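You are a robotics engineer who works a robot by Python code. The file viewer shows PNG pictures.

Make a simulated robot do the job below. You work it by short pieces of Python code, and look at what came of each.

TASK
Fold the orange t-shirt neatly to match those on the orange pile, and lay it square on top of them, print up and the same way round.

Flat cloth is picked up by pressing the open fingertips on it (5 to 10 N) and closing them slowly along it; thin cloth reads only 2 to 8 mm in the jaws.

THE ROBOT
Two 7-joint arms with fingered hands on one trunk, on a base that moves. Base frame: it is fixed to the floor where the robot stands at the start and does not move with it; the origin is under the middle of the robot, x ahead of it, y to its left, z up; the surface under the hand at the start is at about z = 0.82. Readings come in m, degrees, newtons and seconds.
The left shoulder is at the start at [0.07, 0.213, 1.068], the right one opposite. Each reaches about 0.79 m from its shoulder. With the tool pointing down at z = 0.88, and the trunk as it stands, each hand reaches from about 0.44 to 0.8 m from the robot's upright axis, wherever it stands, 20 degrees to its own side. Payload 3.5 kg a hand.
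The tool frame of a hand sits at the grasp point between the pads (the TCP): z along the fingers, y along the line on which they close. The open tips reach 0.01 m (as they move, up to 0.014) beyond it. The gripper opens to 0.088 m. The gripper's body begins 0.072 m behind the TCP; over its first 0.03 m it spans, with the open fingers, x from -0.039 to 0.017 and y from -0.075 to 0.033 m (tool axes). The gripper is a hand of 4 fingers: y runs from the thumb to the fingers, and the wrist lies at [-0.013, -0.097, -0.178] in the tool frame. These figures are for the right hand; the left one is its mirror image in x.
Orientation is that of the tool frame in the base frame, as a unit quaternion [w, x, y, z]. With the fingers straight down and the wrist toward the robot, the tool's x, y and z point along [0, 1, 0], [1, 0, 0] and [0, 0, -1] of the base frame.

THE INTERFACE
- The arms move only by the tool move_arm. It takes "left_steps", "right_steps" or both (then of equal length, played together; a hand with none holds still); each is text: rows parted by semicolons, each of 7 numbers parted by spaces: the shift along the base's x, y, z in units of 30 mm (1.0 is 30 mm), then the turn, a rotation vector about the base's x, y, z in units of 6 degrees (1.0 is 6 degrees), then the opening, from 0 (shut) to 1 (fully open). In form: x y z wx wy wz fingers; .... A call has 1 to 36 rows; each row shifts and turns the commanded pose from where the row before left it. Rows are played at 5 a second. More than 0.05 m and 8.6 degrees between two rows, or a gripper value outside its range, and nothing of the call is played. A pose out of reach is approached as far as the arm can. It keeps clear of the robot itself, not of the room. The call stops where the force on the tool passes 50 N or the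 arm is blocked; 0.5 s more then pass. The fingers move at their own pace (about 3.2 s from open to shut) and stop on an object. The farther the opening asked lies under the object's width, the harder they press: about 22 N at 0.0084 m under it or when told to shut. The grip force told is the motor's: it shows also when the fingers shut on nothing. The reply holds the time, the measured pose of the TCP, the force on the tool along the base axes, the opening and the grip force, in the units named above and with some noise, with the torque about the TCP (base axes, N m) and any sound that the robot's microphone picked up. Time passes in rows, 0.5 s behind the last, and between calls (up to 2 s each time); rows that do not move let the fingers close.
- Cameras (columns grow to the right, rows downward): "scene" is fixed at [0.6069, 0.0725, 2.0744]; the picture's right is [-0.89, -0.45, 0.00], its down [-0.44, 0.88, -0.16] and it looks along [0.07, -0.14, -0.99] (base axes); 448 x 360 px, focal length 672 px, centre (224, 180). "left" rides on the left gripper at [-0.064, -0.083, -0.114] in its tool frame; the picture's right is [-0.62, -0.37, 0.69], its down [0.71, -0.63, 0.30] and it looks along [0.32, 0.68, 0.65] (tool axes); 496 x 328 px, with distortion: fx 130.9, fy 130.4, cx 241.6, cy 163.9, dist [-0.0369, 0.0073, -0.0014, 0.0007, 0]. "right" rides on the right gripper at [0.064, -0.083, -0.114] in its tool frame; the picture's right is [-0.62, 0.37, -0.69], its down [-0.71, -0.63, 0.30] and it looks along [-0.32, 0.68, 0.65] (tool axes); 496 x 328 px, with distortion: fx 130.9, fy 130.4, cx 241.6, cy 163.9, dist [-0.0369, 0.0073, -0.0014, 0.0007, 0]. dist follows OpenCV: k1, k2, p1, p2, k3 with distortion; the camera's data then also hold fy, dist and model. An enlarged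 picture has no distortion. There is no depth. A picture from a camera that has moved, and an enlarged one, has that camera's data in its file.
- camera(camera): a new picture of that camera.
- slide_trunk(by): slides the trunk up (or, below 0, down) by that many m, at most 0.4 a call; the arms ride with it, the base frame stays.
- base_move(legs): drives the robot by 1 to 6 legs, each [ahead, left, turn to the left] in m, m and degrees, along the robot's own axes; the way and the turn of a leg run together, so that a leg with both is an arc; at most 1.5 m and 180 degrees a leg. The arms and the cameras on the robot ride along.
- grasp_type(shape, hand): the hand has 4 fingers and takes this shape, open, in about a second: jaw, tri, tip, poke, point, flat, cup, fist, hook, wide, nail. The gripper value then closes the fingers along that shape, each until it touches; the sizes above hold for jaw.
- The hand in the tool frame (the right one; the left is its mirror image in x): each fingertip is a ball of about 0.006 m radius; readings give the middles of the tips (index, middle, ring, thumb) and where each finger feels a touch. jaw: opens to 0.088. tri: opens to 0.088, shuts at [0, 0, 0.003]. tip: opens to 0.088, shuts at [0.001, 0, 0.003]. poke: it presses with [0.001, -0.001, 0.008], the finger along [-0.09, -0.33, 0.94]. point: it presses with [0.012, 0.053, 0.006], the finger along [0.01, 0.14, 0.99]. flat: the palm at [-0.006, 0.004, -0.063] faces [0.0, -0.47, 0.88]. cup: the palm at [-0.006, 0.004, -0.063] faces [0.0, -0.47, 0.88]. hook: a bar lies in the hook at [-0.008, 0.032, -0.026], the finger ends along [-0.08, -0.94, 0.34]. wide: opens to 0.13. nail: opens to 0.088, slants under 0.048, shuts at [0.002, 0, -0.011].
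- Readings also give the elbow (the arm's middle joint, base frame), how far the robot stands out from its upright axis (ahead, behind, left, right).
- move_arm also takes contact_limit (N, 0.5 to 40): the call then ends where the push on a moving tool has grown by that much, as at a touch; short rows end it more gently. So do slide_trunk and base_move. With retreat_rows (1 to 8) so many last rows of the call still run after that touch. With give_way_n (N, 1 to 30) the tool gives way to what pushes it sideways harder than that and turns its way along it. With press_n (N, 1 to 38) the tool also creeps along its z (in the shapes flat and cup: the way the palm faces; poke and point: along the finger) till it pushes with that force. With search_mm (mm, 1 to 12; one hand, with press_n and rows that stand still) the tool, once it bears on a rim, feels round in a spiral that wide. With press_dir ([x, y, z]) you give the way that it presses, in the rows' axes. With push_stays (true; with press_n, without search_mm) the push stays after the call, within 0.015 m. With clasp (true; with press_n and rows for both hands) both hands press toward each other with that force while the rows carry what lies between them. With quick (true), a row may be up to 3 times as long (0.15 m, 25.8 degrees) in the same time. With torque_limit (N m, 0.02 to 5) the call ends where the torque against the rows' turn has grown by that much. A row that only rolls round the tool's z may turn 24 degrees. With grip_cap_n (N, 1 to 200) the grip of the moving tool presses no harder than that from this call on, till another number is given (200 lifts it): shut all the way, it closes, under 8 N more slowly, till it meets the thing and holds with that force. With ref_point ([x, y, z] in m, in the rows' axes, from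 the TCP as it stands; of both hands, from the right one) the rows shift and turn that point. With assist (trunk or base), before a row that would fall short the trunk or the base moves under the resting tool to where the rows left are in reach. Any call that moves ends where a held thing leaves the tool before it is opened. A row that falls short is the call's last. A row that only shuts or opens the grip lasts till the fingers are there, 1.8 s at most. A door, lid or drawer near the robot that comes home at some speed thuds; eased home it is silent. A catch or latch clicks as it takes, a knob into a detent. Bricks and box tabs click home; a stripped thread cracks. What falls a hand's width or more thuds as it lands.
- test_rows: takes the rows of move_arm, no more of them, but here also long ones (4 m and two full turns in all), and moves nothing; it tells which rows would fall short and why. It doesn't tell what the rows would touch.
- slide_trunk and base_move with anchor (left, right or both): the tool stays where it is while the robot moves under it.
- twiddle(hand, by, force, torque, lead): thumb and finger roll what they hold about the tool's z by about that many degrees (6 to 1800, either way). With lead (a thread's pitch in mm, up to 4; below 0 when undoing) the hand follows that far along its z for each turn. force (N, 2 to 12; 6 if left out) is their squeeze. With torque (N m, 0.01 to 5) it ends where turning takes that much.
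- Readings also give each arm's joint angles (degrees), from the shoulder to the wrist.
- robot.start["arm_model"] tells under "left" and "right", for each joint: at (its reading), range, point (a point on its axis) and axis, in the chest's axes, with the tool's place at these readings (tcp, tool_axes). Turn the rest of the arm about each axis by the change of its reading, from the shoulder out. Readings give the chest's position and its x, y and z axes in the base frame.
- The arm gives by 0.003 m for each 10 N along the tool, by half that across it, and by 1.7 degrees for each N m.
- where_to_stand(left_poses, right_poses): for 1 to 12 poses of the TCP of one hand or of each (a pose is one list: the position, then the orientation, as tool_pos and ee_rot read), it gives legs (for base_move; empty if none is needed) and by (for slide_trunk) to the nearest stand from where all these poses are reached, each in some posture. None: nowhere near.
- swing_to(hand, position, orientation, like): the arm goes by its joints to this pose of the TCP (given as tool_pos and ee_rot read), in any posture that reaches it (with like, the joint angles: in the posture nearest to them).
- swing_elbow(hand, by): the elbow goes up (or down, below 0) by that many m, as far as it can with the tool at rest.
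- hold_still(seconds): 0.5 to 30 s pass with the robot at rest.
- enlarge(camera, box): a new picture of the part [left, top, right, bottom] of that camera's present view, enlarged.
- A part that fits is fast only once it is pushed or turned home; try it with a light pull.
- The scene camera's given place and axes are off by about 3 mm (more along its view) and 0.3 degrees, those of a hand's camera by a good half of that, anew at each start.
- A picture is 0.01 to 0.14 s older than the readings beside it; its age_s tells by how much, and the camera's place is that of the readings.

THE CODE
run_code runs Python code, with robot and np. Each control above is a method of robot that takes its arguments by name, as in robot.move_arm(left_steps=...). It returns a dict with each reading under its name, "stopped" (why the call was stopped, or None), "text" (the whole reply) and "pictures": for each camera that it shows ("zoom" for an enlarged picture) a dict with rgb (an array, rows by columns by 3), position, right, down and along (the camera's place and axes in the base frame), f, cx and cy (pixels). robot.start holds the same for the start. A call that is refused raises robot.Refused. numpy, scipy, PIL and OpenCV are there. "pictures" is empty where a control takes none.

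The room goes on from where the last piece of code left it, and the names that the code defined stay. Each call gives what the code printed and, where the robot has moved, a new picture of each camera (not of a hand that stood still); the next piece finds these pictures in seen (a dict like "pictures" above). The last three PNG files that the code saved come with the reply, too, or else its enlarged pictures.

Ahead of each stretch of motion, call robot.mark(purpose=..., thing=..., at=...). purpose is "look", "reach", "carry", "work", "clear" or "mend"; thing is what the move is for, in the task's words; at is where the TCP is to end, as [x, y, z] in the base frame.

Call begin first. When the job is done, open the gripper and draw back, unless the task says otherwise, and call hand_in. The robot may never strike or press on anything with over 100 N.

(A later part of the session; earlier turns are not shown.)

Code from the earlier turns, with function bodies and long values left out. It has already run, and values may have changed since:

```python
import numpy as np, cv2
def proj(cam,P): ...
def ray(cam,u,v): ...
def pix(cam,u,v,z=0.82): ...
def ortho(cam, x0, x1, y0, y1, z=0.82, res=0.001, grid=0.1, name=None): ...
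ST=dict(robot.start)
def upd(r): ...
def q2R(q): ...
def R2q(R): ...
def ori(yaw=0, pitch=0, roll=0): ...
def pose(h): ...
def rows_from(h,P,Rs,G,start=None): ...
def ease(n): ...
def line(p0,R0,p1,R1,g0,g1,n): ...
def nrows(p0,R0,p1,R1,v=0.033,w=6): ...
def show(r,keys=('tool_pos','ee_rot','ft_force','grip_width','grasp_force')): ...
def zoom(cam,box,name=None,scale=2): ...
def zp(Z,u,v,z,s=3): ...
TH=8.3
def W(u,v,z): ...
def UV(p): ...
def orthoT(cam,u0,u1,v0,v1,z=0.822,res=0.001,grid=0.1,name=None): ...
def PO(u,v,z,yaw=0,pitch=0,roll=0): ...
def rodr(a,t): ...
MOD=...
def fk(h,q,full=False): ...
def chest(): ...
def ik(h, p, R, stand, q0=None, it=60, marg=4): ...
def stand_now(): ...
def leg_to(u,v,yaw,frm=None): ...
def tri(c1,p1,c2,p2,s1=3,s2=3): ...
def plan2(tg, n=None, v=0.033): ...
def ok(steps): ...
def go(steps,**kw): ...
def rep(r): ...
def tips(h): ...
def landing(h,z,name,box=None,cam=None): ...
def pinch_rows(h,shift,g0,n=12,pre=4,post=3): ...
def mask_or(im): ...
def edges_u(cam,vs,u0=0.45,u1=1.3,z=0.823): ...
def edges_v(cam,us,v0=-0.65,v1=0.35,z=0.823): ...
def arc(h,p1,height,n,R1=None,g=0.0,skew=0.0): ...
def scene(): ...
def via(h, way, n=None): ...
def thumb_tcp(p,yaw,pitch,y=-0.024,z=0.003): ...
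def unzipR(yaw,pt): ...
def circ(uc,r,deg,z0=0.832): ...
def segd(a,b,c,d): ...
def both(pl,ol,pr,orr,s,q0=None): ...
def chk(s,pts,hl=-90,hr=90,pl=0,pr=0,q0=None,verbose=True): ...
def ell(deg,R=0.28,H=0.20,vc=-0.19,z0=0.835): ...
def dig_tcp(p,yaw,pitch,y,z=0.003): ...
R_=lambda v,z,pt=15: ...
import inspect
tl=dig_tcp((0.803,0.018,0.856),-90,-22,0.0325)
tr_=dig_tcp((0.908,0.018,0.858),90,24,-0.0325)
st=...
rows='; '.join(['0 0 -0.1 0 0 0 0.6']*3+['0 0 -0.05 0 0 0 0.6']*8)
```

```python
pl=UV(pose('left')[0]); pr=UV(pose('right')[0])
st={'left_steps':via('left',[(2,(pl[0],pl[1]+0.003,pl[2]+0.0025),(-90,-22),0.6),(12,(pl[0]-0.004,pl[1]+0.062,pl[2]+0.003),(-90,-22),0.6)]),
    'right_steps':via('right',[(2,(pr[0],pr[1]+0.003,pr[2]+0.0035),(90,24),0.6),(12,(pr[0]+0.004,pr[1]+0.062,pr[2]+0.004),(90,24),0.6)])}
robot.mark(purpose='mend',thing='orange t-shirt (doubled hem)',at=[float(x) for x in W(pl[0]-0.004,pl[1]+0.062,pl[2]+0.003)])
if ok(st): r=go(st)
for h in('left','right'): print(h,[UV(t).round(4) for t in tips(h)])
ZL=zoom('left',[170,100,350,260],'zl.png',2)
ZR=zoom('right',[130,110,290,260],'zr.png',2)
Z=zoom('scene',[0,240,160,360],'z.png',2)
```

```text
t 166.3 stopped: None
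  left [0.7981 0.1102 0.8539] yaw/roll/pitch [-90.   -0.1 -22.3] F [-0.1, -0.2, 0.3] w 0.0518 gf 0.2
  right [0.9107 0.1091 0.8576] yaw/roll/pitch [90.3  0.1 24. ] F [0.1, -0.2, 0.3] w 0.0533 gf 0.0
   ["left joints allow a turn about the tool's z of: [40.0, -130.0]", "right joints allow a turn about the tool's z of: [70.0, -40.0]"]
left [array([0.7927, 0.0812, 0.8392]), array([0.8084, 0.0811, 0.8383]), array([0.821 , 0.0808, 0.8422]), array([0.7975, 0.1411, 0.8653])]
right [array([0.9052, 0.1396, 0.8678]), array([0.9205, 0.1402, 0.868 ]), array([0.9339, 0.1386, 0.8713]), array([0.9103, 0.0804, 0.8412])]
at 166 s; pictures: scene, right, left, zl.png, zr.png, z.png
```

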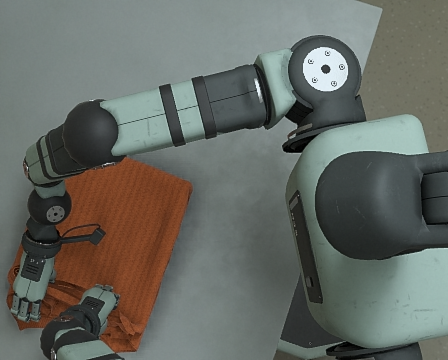

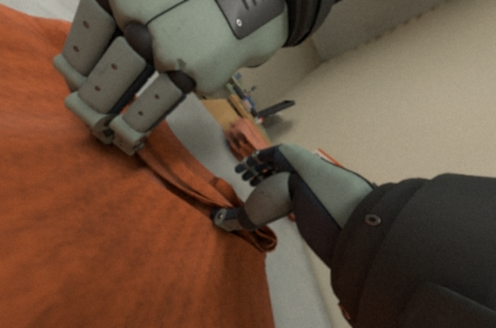

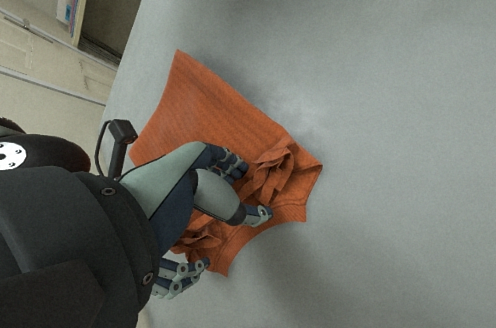

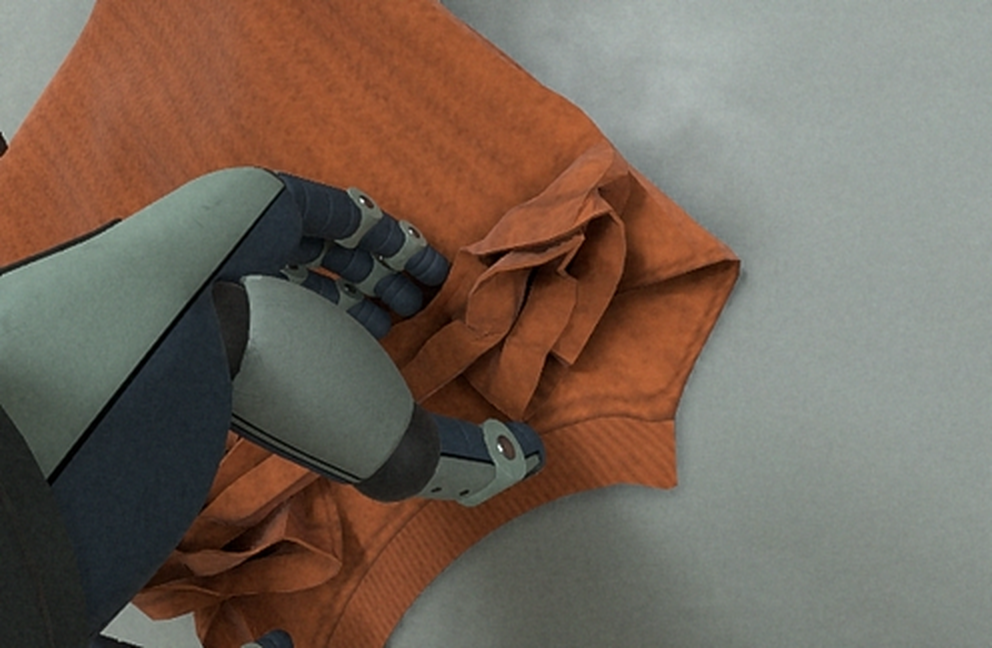

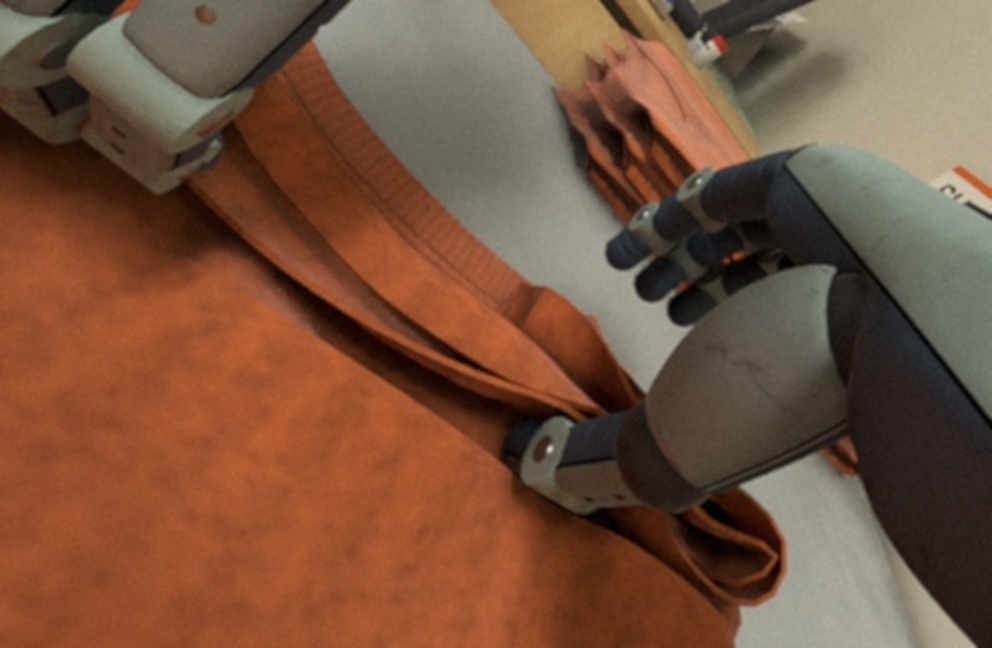

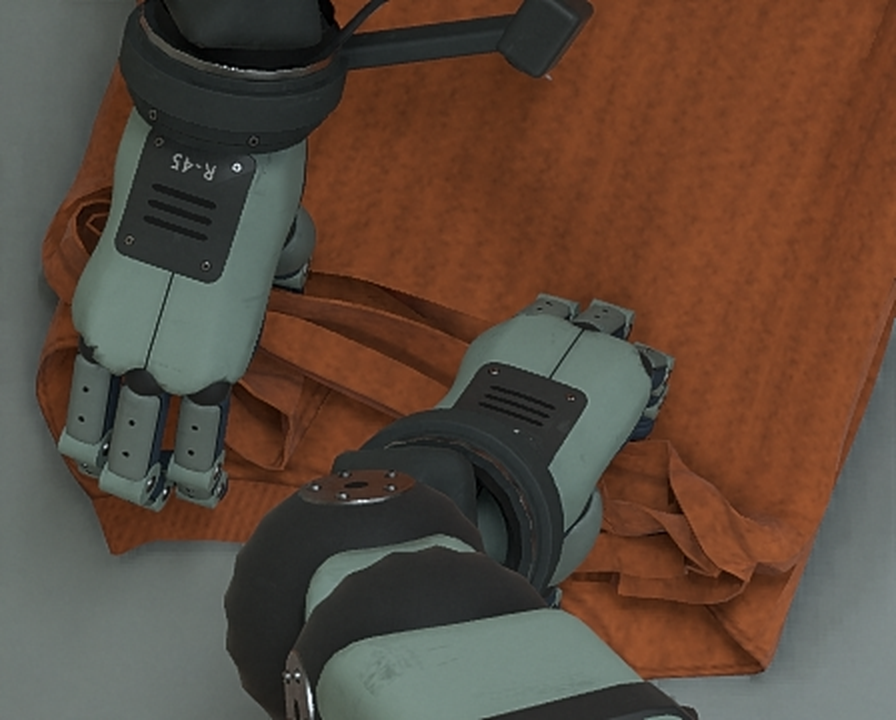

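```python
pl=UV(pose('left')[0]); pr=UV(pose('right')[0])
st={'left_steps':via('left',[(4,(pl[0],pl[1]+0.022,pl[2]),(-90,-22),0.6),(8,(pl[0]-0.014,pl[1]-0.004,pl[2]+0.001),(-90,-22),0.6),(13,(pl[0]-0.04,pl[1]-0.002,pl[2]+0.002),(-90,-22),0.6)]),
    'right_steps':via('right',[(4,(pr[0],pr[1]+0.022,pr[2]),(90,24),0.6),(8,(pr[0]+0.02,pr[1]-0.002,pr[2]+0.001),(90,24),0.6),(13,(pr[0]+0.052,pr[1]-0.002,pr[2]+0.002),(90,24),0.6)])}
robot.mark(purpose='mend',thing='orange t-shirt (doubled hem)',at=[float(x) for x in W(pl[0]-0.04,pl[1]-0.002,pl[2]+0.002)])
if ok(st): r=go(st)
for h in('left','right'): print(h,[UV(t).round(4) for t in tips(h)])
ZL=zoom('left',[170,100,350,260],'zl.png',2)
ZR=zoom('right',[110,90,290,260],'zr.png',2)
Z=zoom('scene',[0,240,160,360],'z.png',2)
```

```text
t 170.1 stopped: None
  left [0.7578 0.1077 0.8556] yaw/roll/pitch [-89.9  -0.  -21.9] F [-0.1, 0.2, 0.0] w 0.0516 gf 0.1
  right [0.963  0.1072 0.8599] yaw/roll/pitch [89.8  0.1 24.1] F [-0.5, 0.5, 0.4] w 0.0545 gf 0.1
   ["left joints allow a turn about the tool's z of: [50.0, -120.0]", "right joints allow a turn about the tool's z of: [140.0, -20.0]"]
left [array([0.7524, 0.0785, 0.8411]), array([0.7674, 0.0793, 0.8411]), array([0.782 , 0.077 , 0.8439]), array([0.7571, 0.1387, 0.8667])]
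right [array([0.9578, 0.1377, 0.8701]), array([0.9731, 0.1382, 0.8703]), array([0.9864, 0.1365, 0.8736]), array([0.9623, 0.0785, 0.8435])]
at 170 s; pictures: scene, right, left, zl.png, zr.png, z.png
```

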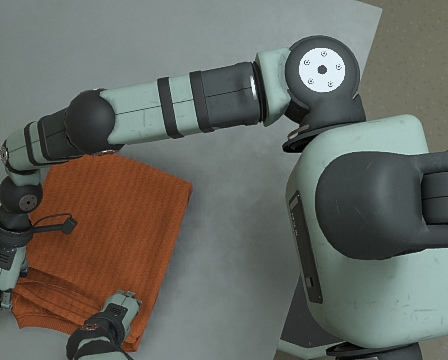

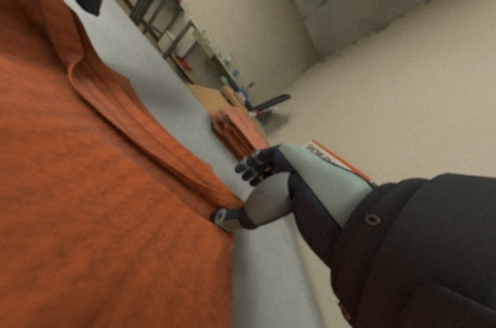

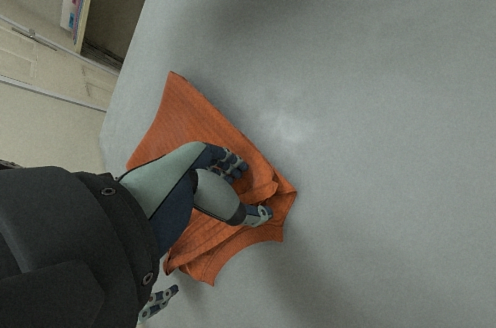

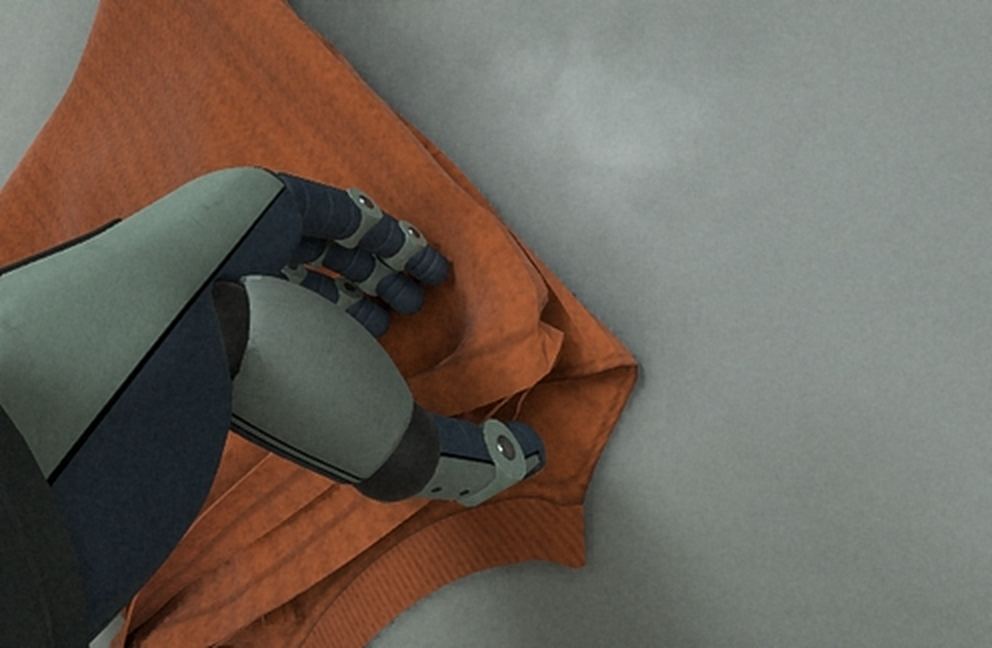

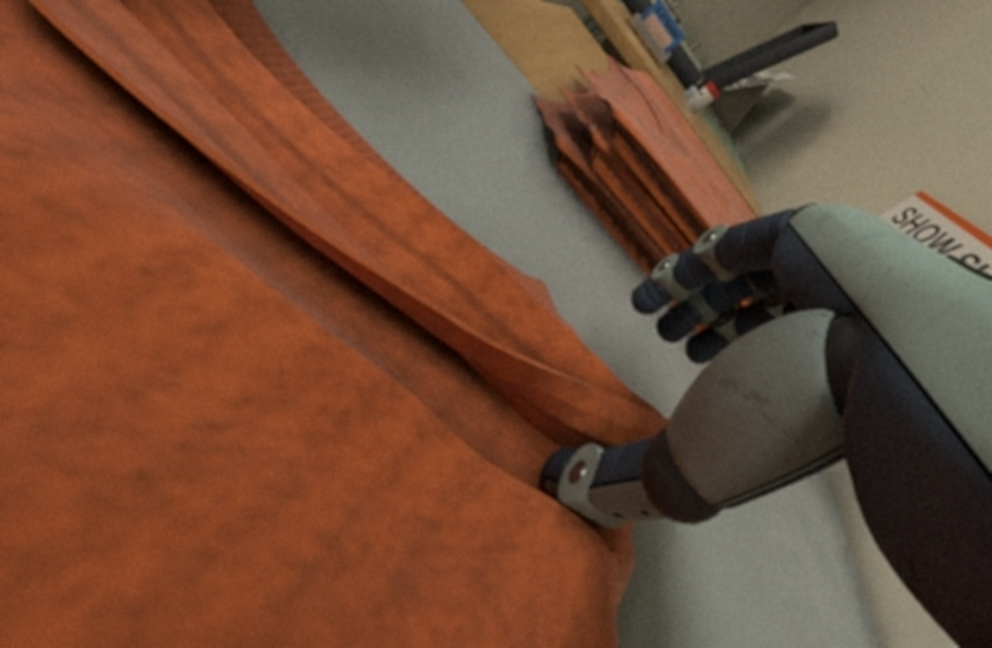

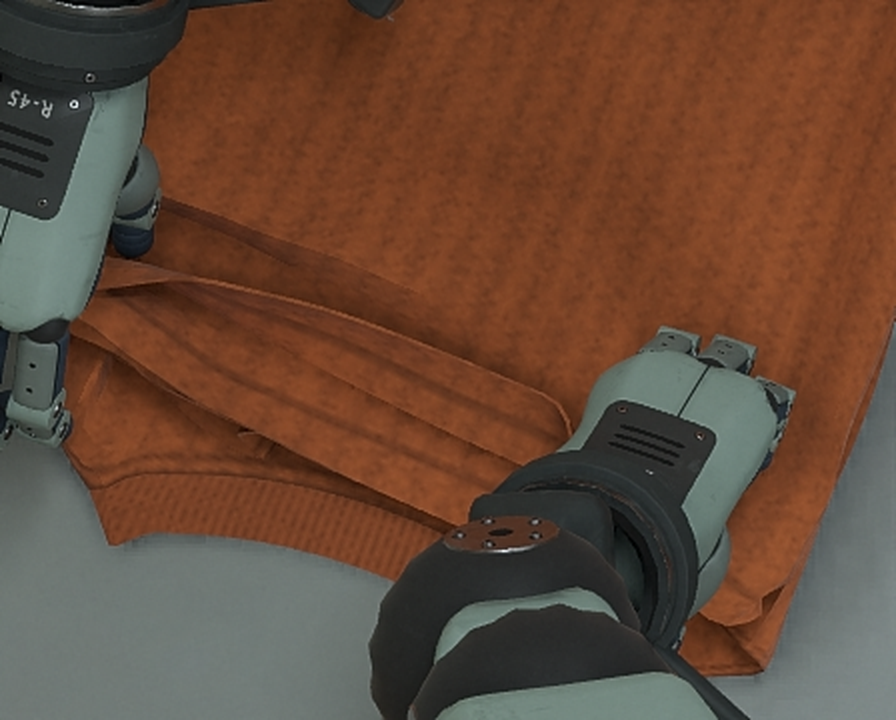

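```python
orthoT(Z,0.70,1.03,-0.02,0.20,0.843,0.0003,0.02,'o.png')
```

```text
at 170 s; pictures: o.png
```

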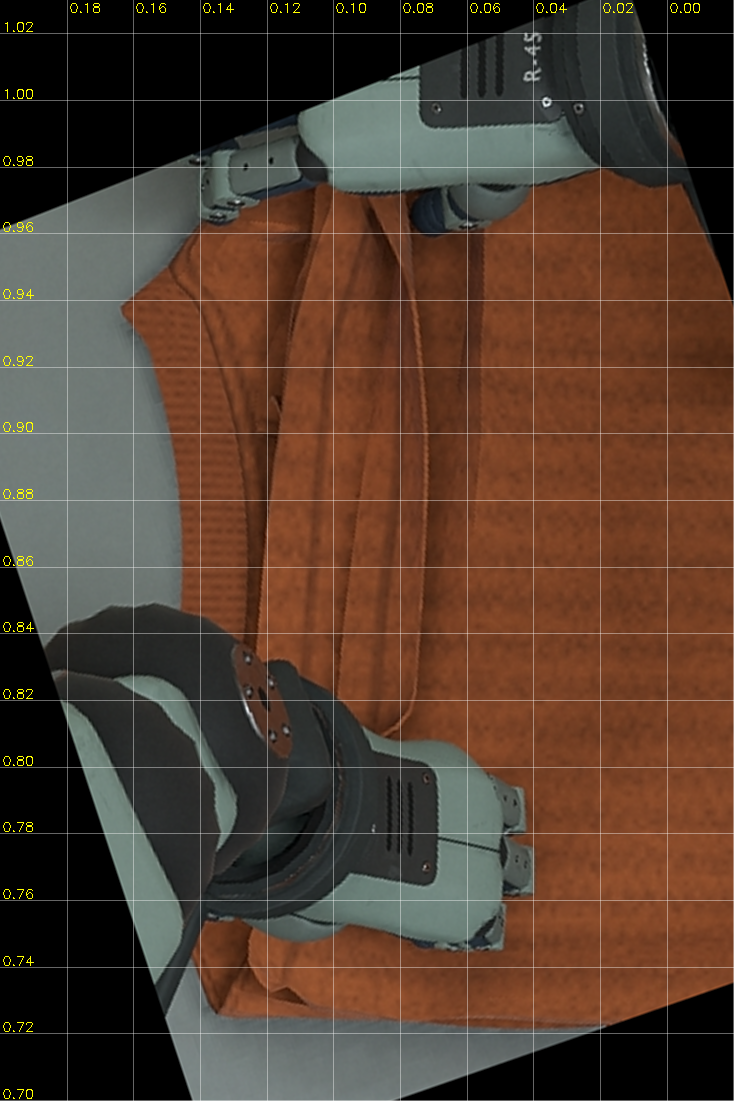

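```python
def tt(p): return dig_tcp(p,90,24,-0.0325)
pl=UV(pose('left')[0])
st={'right_steps':via('right',[(4,tt((0.957,0.098,0.845)),(90,24),0.6),(8,tt((0.925,0.099,0.8445)),(90,24),0.6),(13,tt((0.875,0.104,0.843)),(90,24),0.6),(18,tt((0.822,0.108,0.8425)),(90,24),0.6)]),
    'left_steps':via('left',[(4,(pl[0]-0.002,pl[1]+0.02,pl[2]+0.004),(-90,-22),0.6),(7,(0.745,0.14,0.895),(-82,-16),0.6),(18,(0.68,0.135,0.92),(-12,0),0.6)])}
robot.mark(purpose='mend',thing='orange t-shirt (doubled hem)',at=[float(x) for x in W(*tt((0.822,0.108,0.8425)))])
if ok(st): r=go(st)
for h in('left','right'): print(h,[UV(t).round(4) for t in tips(h)])
ZL=zoom('left',[150,60,400,280],'zl.png',2)
ZR=zoom('right',[110,90,310,300],'zr.png',2)
Z=zoom('scene',[0,240,160,360],'z.png',2)
```

```text
Traceback (most recent call last):
  File "code83", line 7, in <module>
    if ok(st): r=go(st)
                 ~~^^^^
  File "code14", line 15, in go
    r=upd(robot.move_arm(**steps,**kw))
          ~~~~~~~~~~~~~~^^^^^^^^^^^^^^
Refused: row 12 steps farther than a row can; nothing moved
at 170 s; pictures: scene
```

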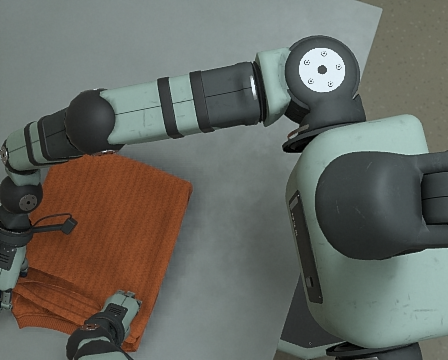

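```python
def maxstep(st):
    o={}
    for k,s_ in st.items():
        A=np.array([[float(x) for x in r_.split()] for r_ in s_.split(';')])
        o[k]=(len(A),round(np.linalg.norm(A[:,:3],axis=1).max()*0.03,4),round(np.linalg.norm(A[:,3:6],axis=1).max()*6,2))
    return o
st['left_steps']=via('left',[(4,(pl[0]-0.002,pl[1]+0.02,pl[2]+0.004),(-90,-22),0.6),(7,(0.745,0.14,0.895),(-80,-16),0.6),(18,(0.68,0.135,0.92),(-25,0),0.6)])
print(maxstep(st))
if ok(st): r=go(st)
for h in('left','right'): print(h,[UV(t).round(4) for t in tips(h)])
ZL=zoom('left',[150,60,400,280],'zl.png',2)
ZR=zoom('right',[110,90,310,300],'zr.png',2)
Z=zoom('scene',[0,240,160,360],'z.png',2)
```

```text
{'right_steps': (18, np.float64(0.014), np.float64(0.08)), 'left_steps': (18, np.float64(0.0169), np.float64(6.98))}
t 174.8 stopped: None
  left [0.68   0.1354 0.9206] yaw/roll/pitch [-25.1   0.2   0.1] F [-0.2, 0.3, -0.4] w 0.0516 gf 0.0
  right [0.8223 0.1361 0.8595] yaw/roll/pitch [90.  -0.2 23.9] F [-0.4, -0.2, -0.1] w 0.0511 gf 0.0
   ["left joints allow a turn about the tool's z of: [140.0, -30.0]", "right joints allow a turn about the tool's z of: [150.0, -160.0]"]
left [array([0.7071, 0.1167, 0.9181]), array([0.7128, 0.1306, 0.9178]), array([0.72  , 0.1433, 0.9214]), array([0.6499, 0.1488, 0.9193])]
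right [array([0.8169, 0.1666, 0.8696]), array([0.8322, 0.1672, 0.8699]), array([0.8455, 0.1655, 0.8733]), array([0.8216, 0.1068, 0.8442])]
at 175 s; pictures: scene, right, left, zl.png, zr.png, z.png
```

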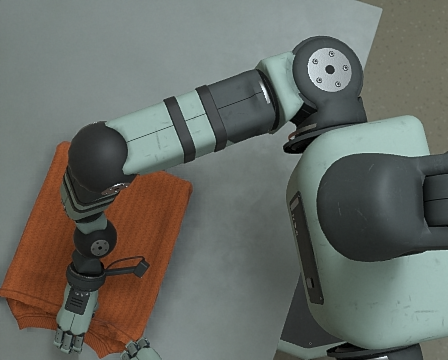

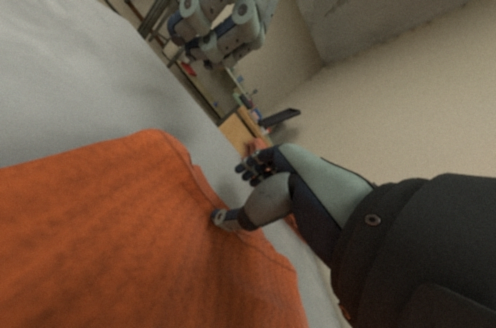

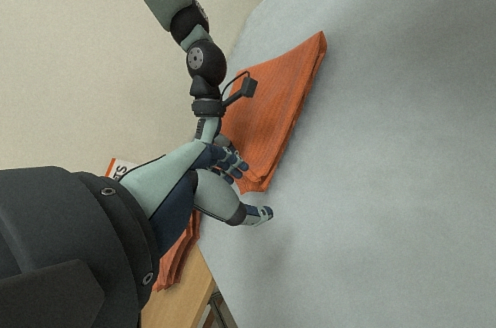

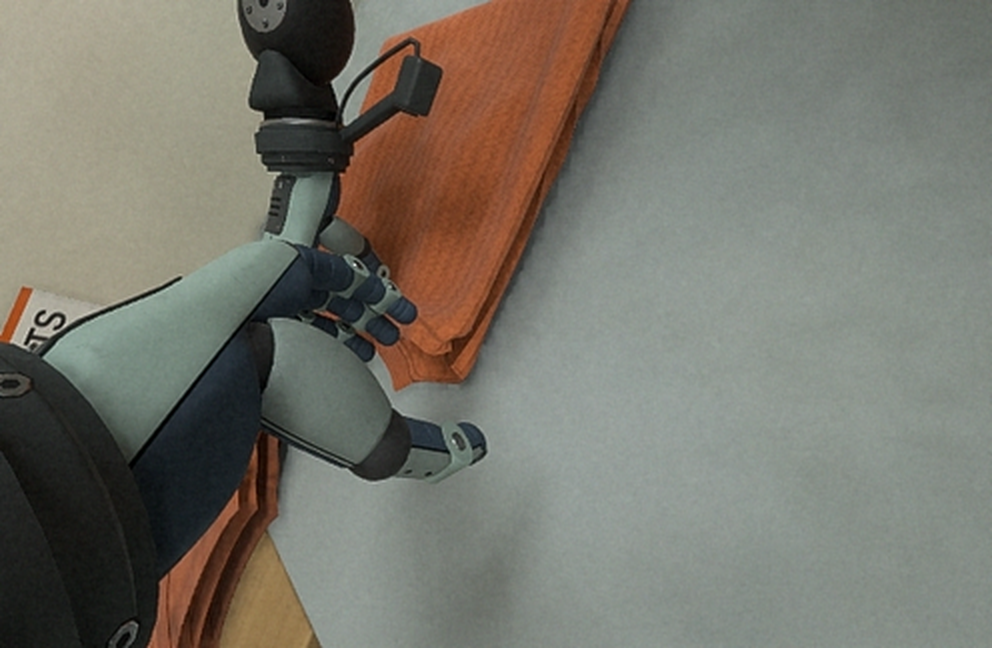

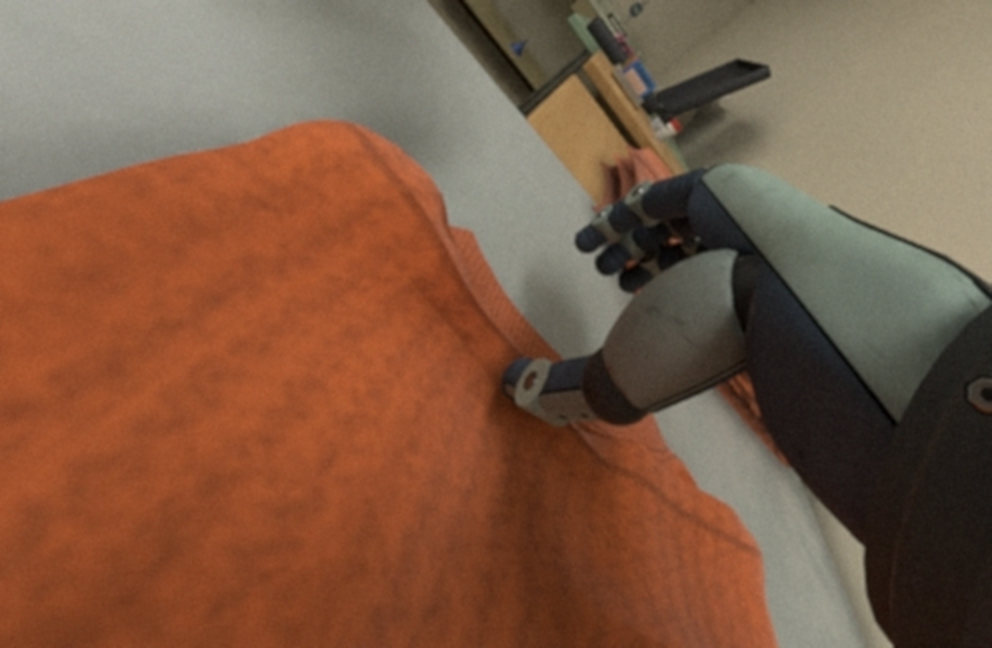

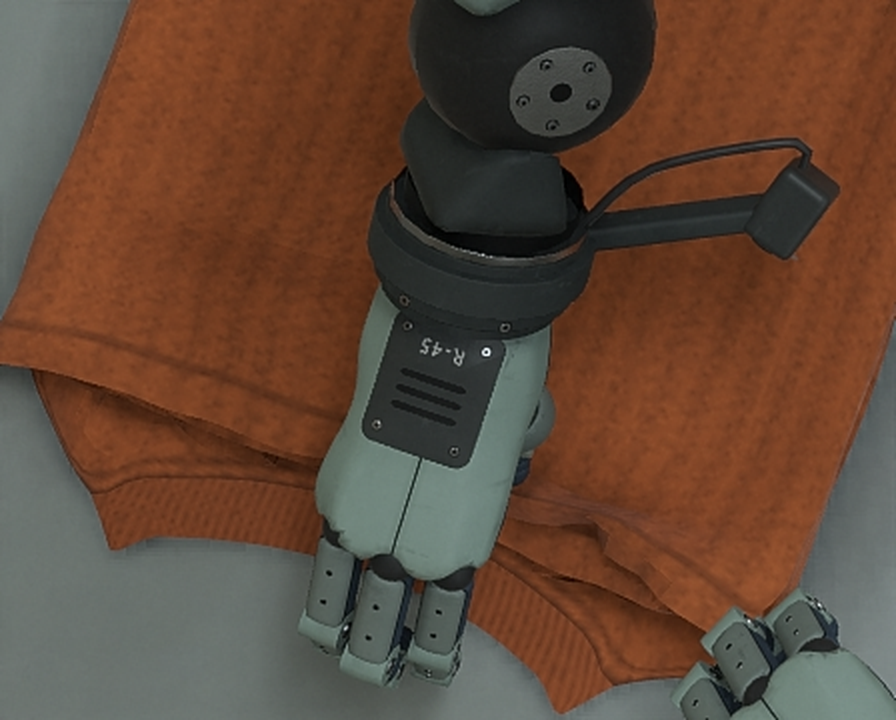

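```python
orthoT(Z,0.70,1.03,-0.02,0.20,0.838,0.0003,0.02,'o.png')
Z2=zoom('scene',[0,130,220,360])
orthoT(Z2,0.68,1.04,-0.24,0.20,0.835,0.0005,0.05,'o2.png')
print(ST['left_joint_angles'] if 'left_joint_angles' in ST else [k for k in ST])
```

```text
['stopped', 'text', 'time', 'left_tool_pos', 'left_ee_rot', 'left_ft_force', 'left_wrist_torque', 'left_grip_width', 'left_grasp_force', 'left_shape', 'left_fingertips', 'left_joint angles', 'left_elbow', 'right_tool_pos', 'right_ee_rot', 'right_ft_force', 'right_wrist_torque', 'right_grip_width', 'right_grasp_force', 'right_shape', 'right_fingertips', 'right_joint angles', 'right_elbow', 'trunk travel left (down, up)', 'robot x, y, heading', 'stands out', 'chest position', 'chest axes', 'pictures', 'arm_model', "left joints allow a turn about the tool's z of", "right joints allow a turn about the tool's z of", 'stopped in row 7 (right hand)', 'left_mean force', 'right_mean force', 'stopped in row 5 (right hand)', 'stopped in row 6 (left hand)', 'stopped in row 11 (right hand)']
at 175 s; pictures: o.png, o2.png
```

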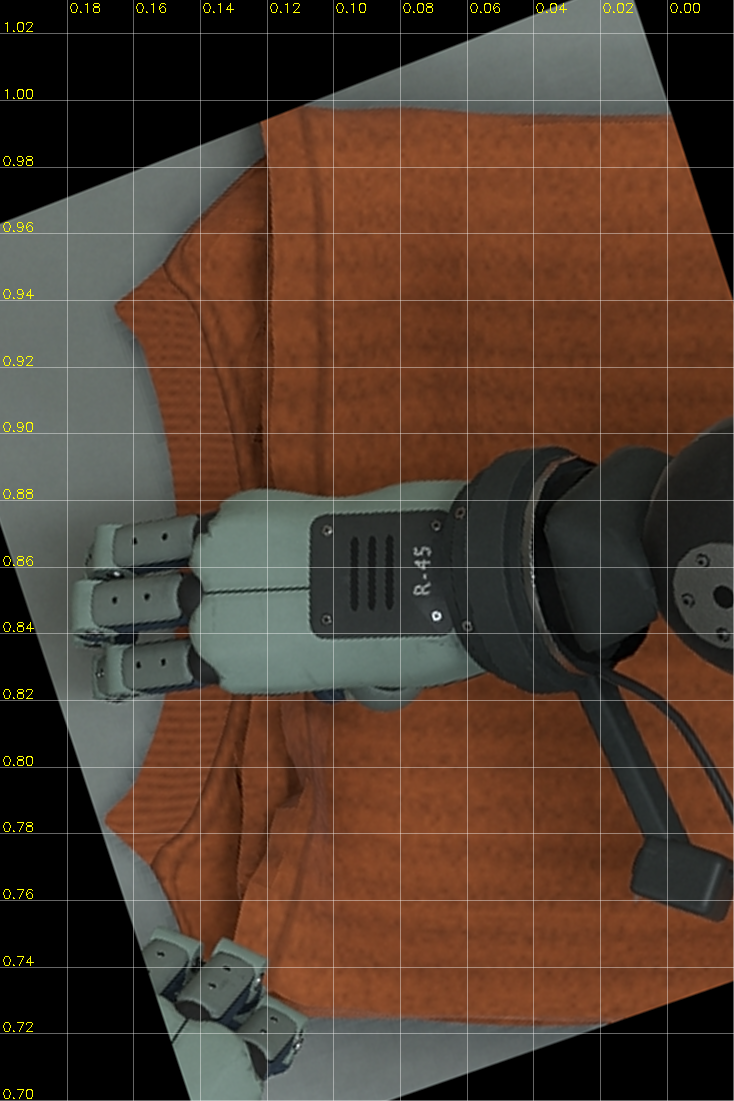

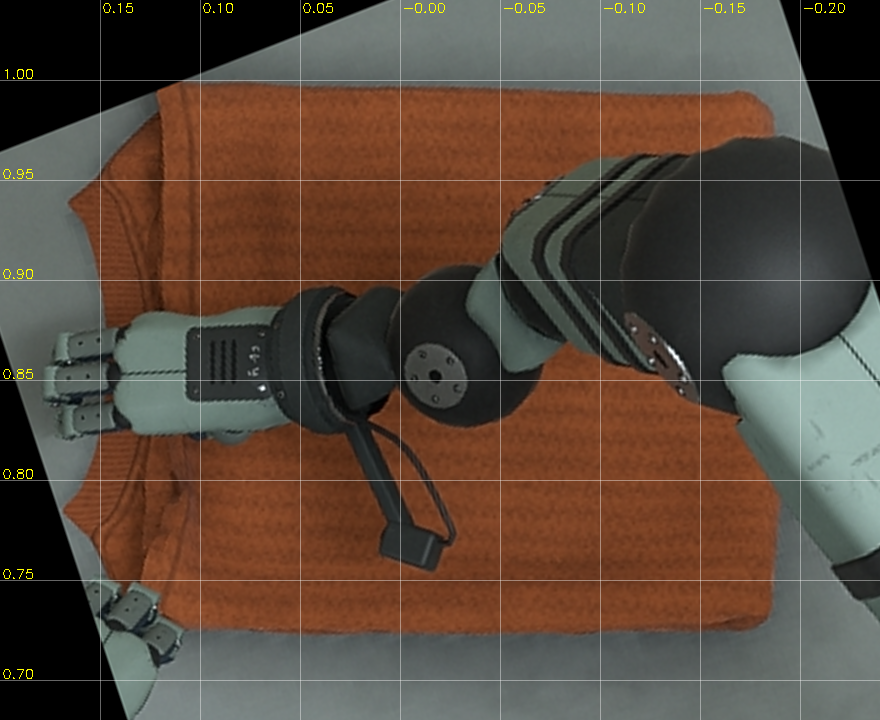

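```python
print(stand_now(), ST['trunk travel left (down, up)'], ST['left_joint angles'], ST['right_joint angles'])
print(MOD['left']['rg'])
qn={h:np.array(ST[h+'_joint angles'],float) for h in('left','right')}
for s_ in [stand_now(),(0.41,-0.08,35,1.206),(0.41,-0.03,35,1.206),(0.41,-0.03,40,1.206),(0.41,-0.08,35,1.15)]:
    q=dict(qn); out=''
    for hd in (-10,20,50,70,90):
        q['left'],_,_=ik('left',W(0.72,0.12,0.9),ori(TH+hd,0),s_,q['left'])
    for v,z,p in [(0.115,0.87,-9),(0.115,0.837,-9),(0.13,0.837,-22),(0.13,0.88,-15),(0.12,0.98,0),(0.10,1.1,20),(0.10,1.2,35)]:
        e,d,q,ee=both((0.752,v,z),(90,p),(0.965,v-0.008,z),(90,p),s_,q)
        out+=f' ({z:.2f},{p}):'+('ok%.2f'%d if e<0.002 else 'L%.3f R%.3f'%ee)
        if p==-22: qq={h:q[h].round() for h in q}
    print(np.round(s_,3),out); print('    ',qq)
```

```text
(np.float64(0.4106728042186507), np.float64(-0.16299036129535327), 29.7, 1.2061) [-0.769, 0.071] [127.6, 38.9, 21.1, 134.3, 4.0, 16.3, -76.4] [102.5, -10.6, 2.3, 90.0, -48.4, 26.8, -56.8]
[[ -66.  170.]
 [ -23.  147.]
 [-147.  147.]
 [   2.  144.]
 [ -84.   84.]
 [-115.  115.]
 [-172.  172.]]
[ 0.411 -0.163 29.7    1.206]  (0.87,-9):ok0.19 (0.84,-9):ok0.20 (0.84,-22):L0.000 R0.008 (0.88,-15):ok0.19 (0.98,0):L0.000 R0.016 (1.10,20):L0.035 R0.047 (1.20,35):L0.070 R0.053
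     {'left': array([106.,   2.,  41.,  98.,  54.,  -3.,  62.]), 'right': array([ 79., -15.,   9.,  11.,  -0., -57., -49.])}
[ 0.41  -0.08  35.     1.206]  (0.87,-9):L0.012 R0.000 (0.84,-9):L0.013 R0.000 (0.84,-22):ok0.20 (0.88,-15):ok0.20 (0.98,0):L0.028 R0.000 (1.10,20):L0.083 R0.000 (1.20,35):L0.116 R0.000
     {'left': array([95., -9., 60., 89., 73.,  1., 62.]), 'right': array([101.,  -8., -14.,  61., -29., -27., -32.])}
[ 0.41  -0.03  35.     1.206]  (0.87,-9):L0.037 R0.000 (0.84,-9):L0.038 R0.000 (0.84,-22):ok0.20 (0.88,-15):L0.008 R0.000 (0.98,0):L0.053 R0.000 (1.10,20):L0.106 R0.000 (1.20,35):L0.140 R0.000
     {'left': array([ 93., -16.,  63.,  86.,  77.,   1.,  67.]), 'right': array([105.,  -6., -18.,  73., -33., -20., -37.])}
[ 0.41  -0.03  40.     1.206]  (0.87,-9):L0.052 R0.000 (0.84,-9):L0.053 R0.000 (0.84,-22):L0.004 R0.000 (0.88,-15):L0.024 R0.000 (0.98,0):L0.068 R0.000 (1.10,20):L0.117 R0.000 (1.20,35):L0.146 R0.000
     {'left': array([ 89., -19.,  67.,  80.,  80.,   5.,  60.]), 'right': array([107.,  -2., -21.,  79., -34., -16., -39.])}
[ 0.41 -0.08 35.    1.15]  (0.87,-9):L0.007 R0.000 (0.84,-9):L0.010 R0.000 (0.84,-22):ok0.19 (0.88,-15):ok0.19 (0.98,0):L0.022 R0.000 (1.10,20):L0.076 R0.000 (1.20,35):L0.127 R0.000
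     {'left': array([105.,  -8.,  62.,  95.,  73.,  -6.,  66.]), 'right': array([110.,  -8., -14.,  68., -32., -29., -32.])}
at 175 s; pictures: none, as the robot has not moved
```

```python
def pair(c,hd,half=0.1065):
    a=np.radians(hd); lft=np.array([-np.sin(a),np.cos(a),0])
    return np.array(c)+half*lft, np.array(c)-half*lft
def run_path(s_,path,toe=(-8,0),q=None,show=False):
    if q is None:
        q=dict(qn)
        for hd in (-10,20,50,70,82):
            q['left'],_,_=ik('left',W(0.72,0.12,0.9),ori(TH+hd,0),s_,q['left'])
    out=''
    for c,hd,p in path:
        a,b=pair(c,hd)
        e,d,q,ee=both(a,(hd+toe[0],p),b,(hd+toe[1],p),s_,q)
        out+=f' ({c[2]:.2f},{hd},{p}):'+('ok' if e<0.002 else 'L%.3f R%.3f'%ee)
        if show: print(c,hd,p,q['left'].round(),q['right'].round(),round(d,3),np.round(ee,3))
    print(np.round(s_,3),out); return q
path=[((0.8585,0.112,0.87),90,-9),((0.8585,0.112,0.837),90,-9),((0.8585,0.122,0.837),90,-20),((0.8585,0.12,0.88),90,-15),((0.858,0.10,0.97),86,-5),((0.855,0.07,1.07),72,8),((0.86,0.06,1.16),55,22),((0.86,0.06,1.23),35,35)]
for s_ in [stand_now(),(0.41,-0.14,30,1.206),(0.41,-0.163,29.7,1.16),(0.41,-0.12,30,1.206),(0.41,-0.163,38,1.206)]:
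    run_path(s_,path)
run_path(stand_now(),path,show=True)
```

```text
[ 0.411 -0.163 29.7    1.206]  (0.87,90,-9):ok (0.84,90,-9):ok (0.84,90,-20):L0.000 R0.004 (0.88,90,-15):ok (0.97,86,-5):L0.000 R0.021 (1.07,72,8):L0.000 R0.088 (1.16,55,22):L0.000 R0.146 (1.23,35,35):L0.000 R0.199
[ 0.41  -0.14  30.     1.206]  (0.87,90,-9):ok (0.84,90,-9):ok (0.84,90,-20):ok (0.88,90,-15):ok (0.97,86,-5):ok (1.07,72,8):ok (1.16,55,22):ok (1.23,35,35):L0.000 R0.046
[ 0.41  -0.163 29.7    1.16 ]  (0.87,90,-9):ok (0.84,90,-9):ok (0.84,90,-20):ok (0.88,90,-15):ok (0.97,86,-5):ok (1.07,72,8):ok (1.16,55,22):ok (1.23,35,35):L0.000 R0.070
[ 0.41  -0.12  30.     1.206]  (0.87,90,-9):ok (0.84,90,-9):ok (0.84,90,-20):ok (0.88,90,-15):ok (0.97,86,-5):ok (1.07,72,8):ok (1.16,55,22):ok (1.23,35,35):L0.000 R0.041
[ 0.41  -0.163 38.     1.206]  (0.87,90,-9):ok (0.84,90,-9):ok (0.84,90,-20):ok (0.88,90,-15):ok (0.97,86,-5):ok (1.07,72,8):ok (1.16,55,22):ok (1.23,35,35):L0.000 R0.046
(0.8585, 0.112, 0.87) 90 -9 [111.  -9.  44. 103.  65.  -1.  68.] [ 97. -10.  -3.  45. -30. -30. -30.] 0.199 [0. 0.]
(0.8585, 0.112, 0.837) 90 -9 [106. -11.  41.  99.  63.   2.  67.] [ 90.  -9.  -3.  38. -28. -30. -31.] 0.2 [0. 0.]
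(0.8585, 0.122, 0.837) 90 -20 [106.  -0.  41.  99.  54.  -0.  58.] [ 78. -14.  10.  11.  -0. -56. -50.] 0.18 [0.    0.004]
(0.8585, 0.12, 0.88) 90 -15 [113.  -3.  44. 104.  60.  -3.  62.] [ 80. -10. -11.   6. -43. -50.  -9.] 0.19 [0. 0.]
(0.858, 0.1, 0.97) 86 -5 [127.  -8.  52. 111.  69.  -9.  65.] [ 93. -10. -73.   6. -75.   9.  36.] 0.2 [0.    0.021]
(0.855, 0.07, 1.07) 72 8 [143.  -8.  59. 119.  75. -10.  57.] [104.  -2. -70.   6. -80.  11.  43.] 0.213 [0.    0.088]
(0.86, 0.06, 1.16) 55 22 [155.  -1.  61. 126.  74.   2.  43.] [114.  -1. -79.   6. -80.  17.  61.] 0.213 [0.    0.146]
(0.86, 0.06, 1.23) 35 35 [158.  18.  58. 130.  63.  25.  17.] [ 126.  -12. -121.    6.  -80.   33.   98.] 0.213 [0.    0.199]
[ 0.411 -0.163 29.7    1.206]  (0.87,90,-9):ok (0.84,90,-9):ok (0.84,90,-20):L0.000 R0.004 (0.88,90,-15):ok (0.97,86,-5):L0.000 R0.021 (1.07,72,8):L0.000 R0.088 (1.16,55,22):L0.000 R0.146 (1.23,35,35):L0.000 R0.199
at 175 s; pictures: none, as the robot has not moved
```

```python
print(ST['left_fingertips'],ST['right_fingertips'])
PL=(0.760,0.147-0.0325,0.868); PR=(0.958,0.138-0.0325,0.870)
st={'right_steps':via('right',[(4,tt((0.797,0.122,0.8445)),(90,24),0.6),(7,(0.80,0.152,0.885),(90,20),0.6),(15,(0.93,0.12,0.89),(90,0),0.6),(22,PR,(90,-7),0.6)]),
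    'left_steps':via('left',[(5,(0.672,0.135,0.92),(-12,0),0.6),(12,(0.69,0.13,0.915),(35,-3),0.6),(18,(0.745,0.118,0.895),(74,-6),0.6),(22,PL,(83,-7),0.6)])}
print(maxstep(st)); print(robot.test_rows(**st)['text'])
# look ahead: the pinch's end pose
st2={'right_steps':st['right_steps']+'; '+rows_from('right',[W(*PR),W(PR[0],PR[1],0.85),W(PR[0],PR[1],0.836)],[ori(TH+90,-7),ori(TH+90,-12),ori(TH+90,-18)],[.6,.6,.6]).split(';',1)[1],
     'left_steps':st['left_steps']+'; '+rows_from('left',[W(*PL),W(PL[0],PL[1],0.85),W(PL[0],PL[1],0.835)],[ori(TH+83,-7),ori(TH+83,-12),ori(TH+83,-18)],[.6,.6,.6]).split(';',1)[1]}
print(robot.test_rows(**st2)['text'])
```

```text
[[-0.0054, 0.0325, 0.0026], [0.0096, 0.0318, 0.0029], [0.0242, 0.0329, -0.0006], [-0.0006, -0.0329, 0.0012]] [[0.0053, 0.032, 0.0031], [-0.01, 0.0326, 0.0031], [-0.0233, 0.0324, -0.0006], [0.0007, -0.033, 0.0021]]
{'right_steps': (22, np.float64(0.0229), np.float64(2.97)), 'left_steps': (22, np.float64(0.0121), np.float64(7.73))}
every row is in reach
left fingertips at the last pose, as now bent (base frame): [[0.74, 0.254, 0.861], [0.726, 0.254, 0.861], [0.711, 0.255, 0.864], [0.737, 0.19, 0.87]]
right fingertips at the last pose, as now bent (base frame): [[0.923, 0.273, 0.862], [0.938, 0.275, 0.862], [0.951, 0.277, 0.865], [0.937, 0.21, 0.871]]
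every row is in reach
left fingertips at the last pose, as now bent (base frame): [[0.74, 0.252, 0.822], [0.726, 0.252, 0.822], [0.711, 0.253, 0.825], [0.737, 0.191, 0.843]]
right fingertips at the last pose, as now bent (base frame): [[0.923, 0.271, 0.823], [0.938, 0.273, 0.823], [0.951, 0.276, 0.825], [0.937, 0.211, 0.844]]
at 175 s; pictures: scene
```

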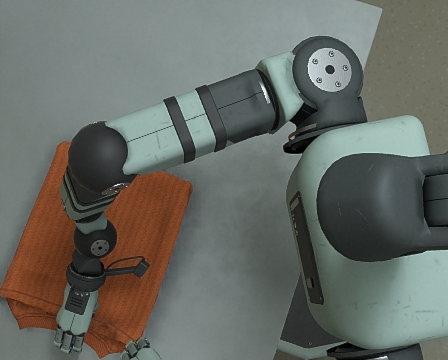

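```python
robot.mark(purpose='reach',thing='orange t-shirt (collar end, all layers)',at=[float(x) for x in W(*PR)])
r=go(st)
for h in('left','right'): print(h,[UV(t).round(4) for t in tips(h)], ST[h+'_wrist_torque'], ST[h+'_joint angles'])
print(stand_now())
ZL=landing('left',0.826,'zl.png',[160,100,340,250])
ZR=landing('right',0.828,'zr.png',[150,100,330,250])
Z=zoom('scene',[0,240,160,360])
im=orthoT(Z,0.70,1.03,-0.02,0.20,0.835,0.0003,0.02,'o.png')
```

```text
t 180.2 stopped: None
  left [0.761  0.1136 0.8681] yaw/roll/pitch [83.  -0.  -7.3] F [-0.1, 0.4, -0.4] w 0.0516 gf 0.0
  right [0.9576 0.1054 0.8696] yaw/roll/pitch [90.1  0.3 -6.8] F [-0.1, -0.1, 0.3] w 0.0514 gf 0.1
   ["left joints allow a turn about the tool's z of: [260.0, -170.0]", "right joints allow a turn about the tool's z of: [60.0, -20.0]"]
left [array([0.7702, 0.1446, 0.8614]), array([0.7553, 0.1457, 0.8612]), array([0.741 , 0.1491, 0.8645]), array([0.7576, 0.081 , 0.8711])] [-0.04, -0.02, -0.01] [112.6, -12.7, 41.1, 102.2, 62.3, -2.7, 70.9]
right [array([0.9523, 0.1368, 0.8628]), array([0.9676, 0.1374, 0.8626]), array([0.9809, 0.1376, 0.8663]), array([0.957 , 0.0723, 0.8714])] [-0.02, -0.02, -0.02] [102.6, -7.3, 4.0, 57.4, -23.7, -24.0, -39.2]
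(np.float64(0.4106728042186507), np.float64(-0.16299036129535327), 29.7, 1.2059)
at 180 s; pictures: scene, right, left, zl.png, zr.png, o.png
```

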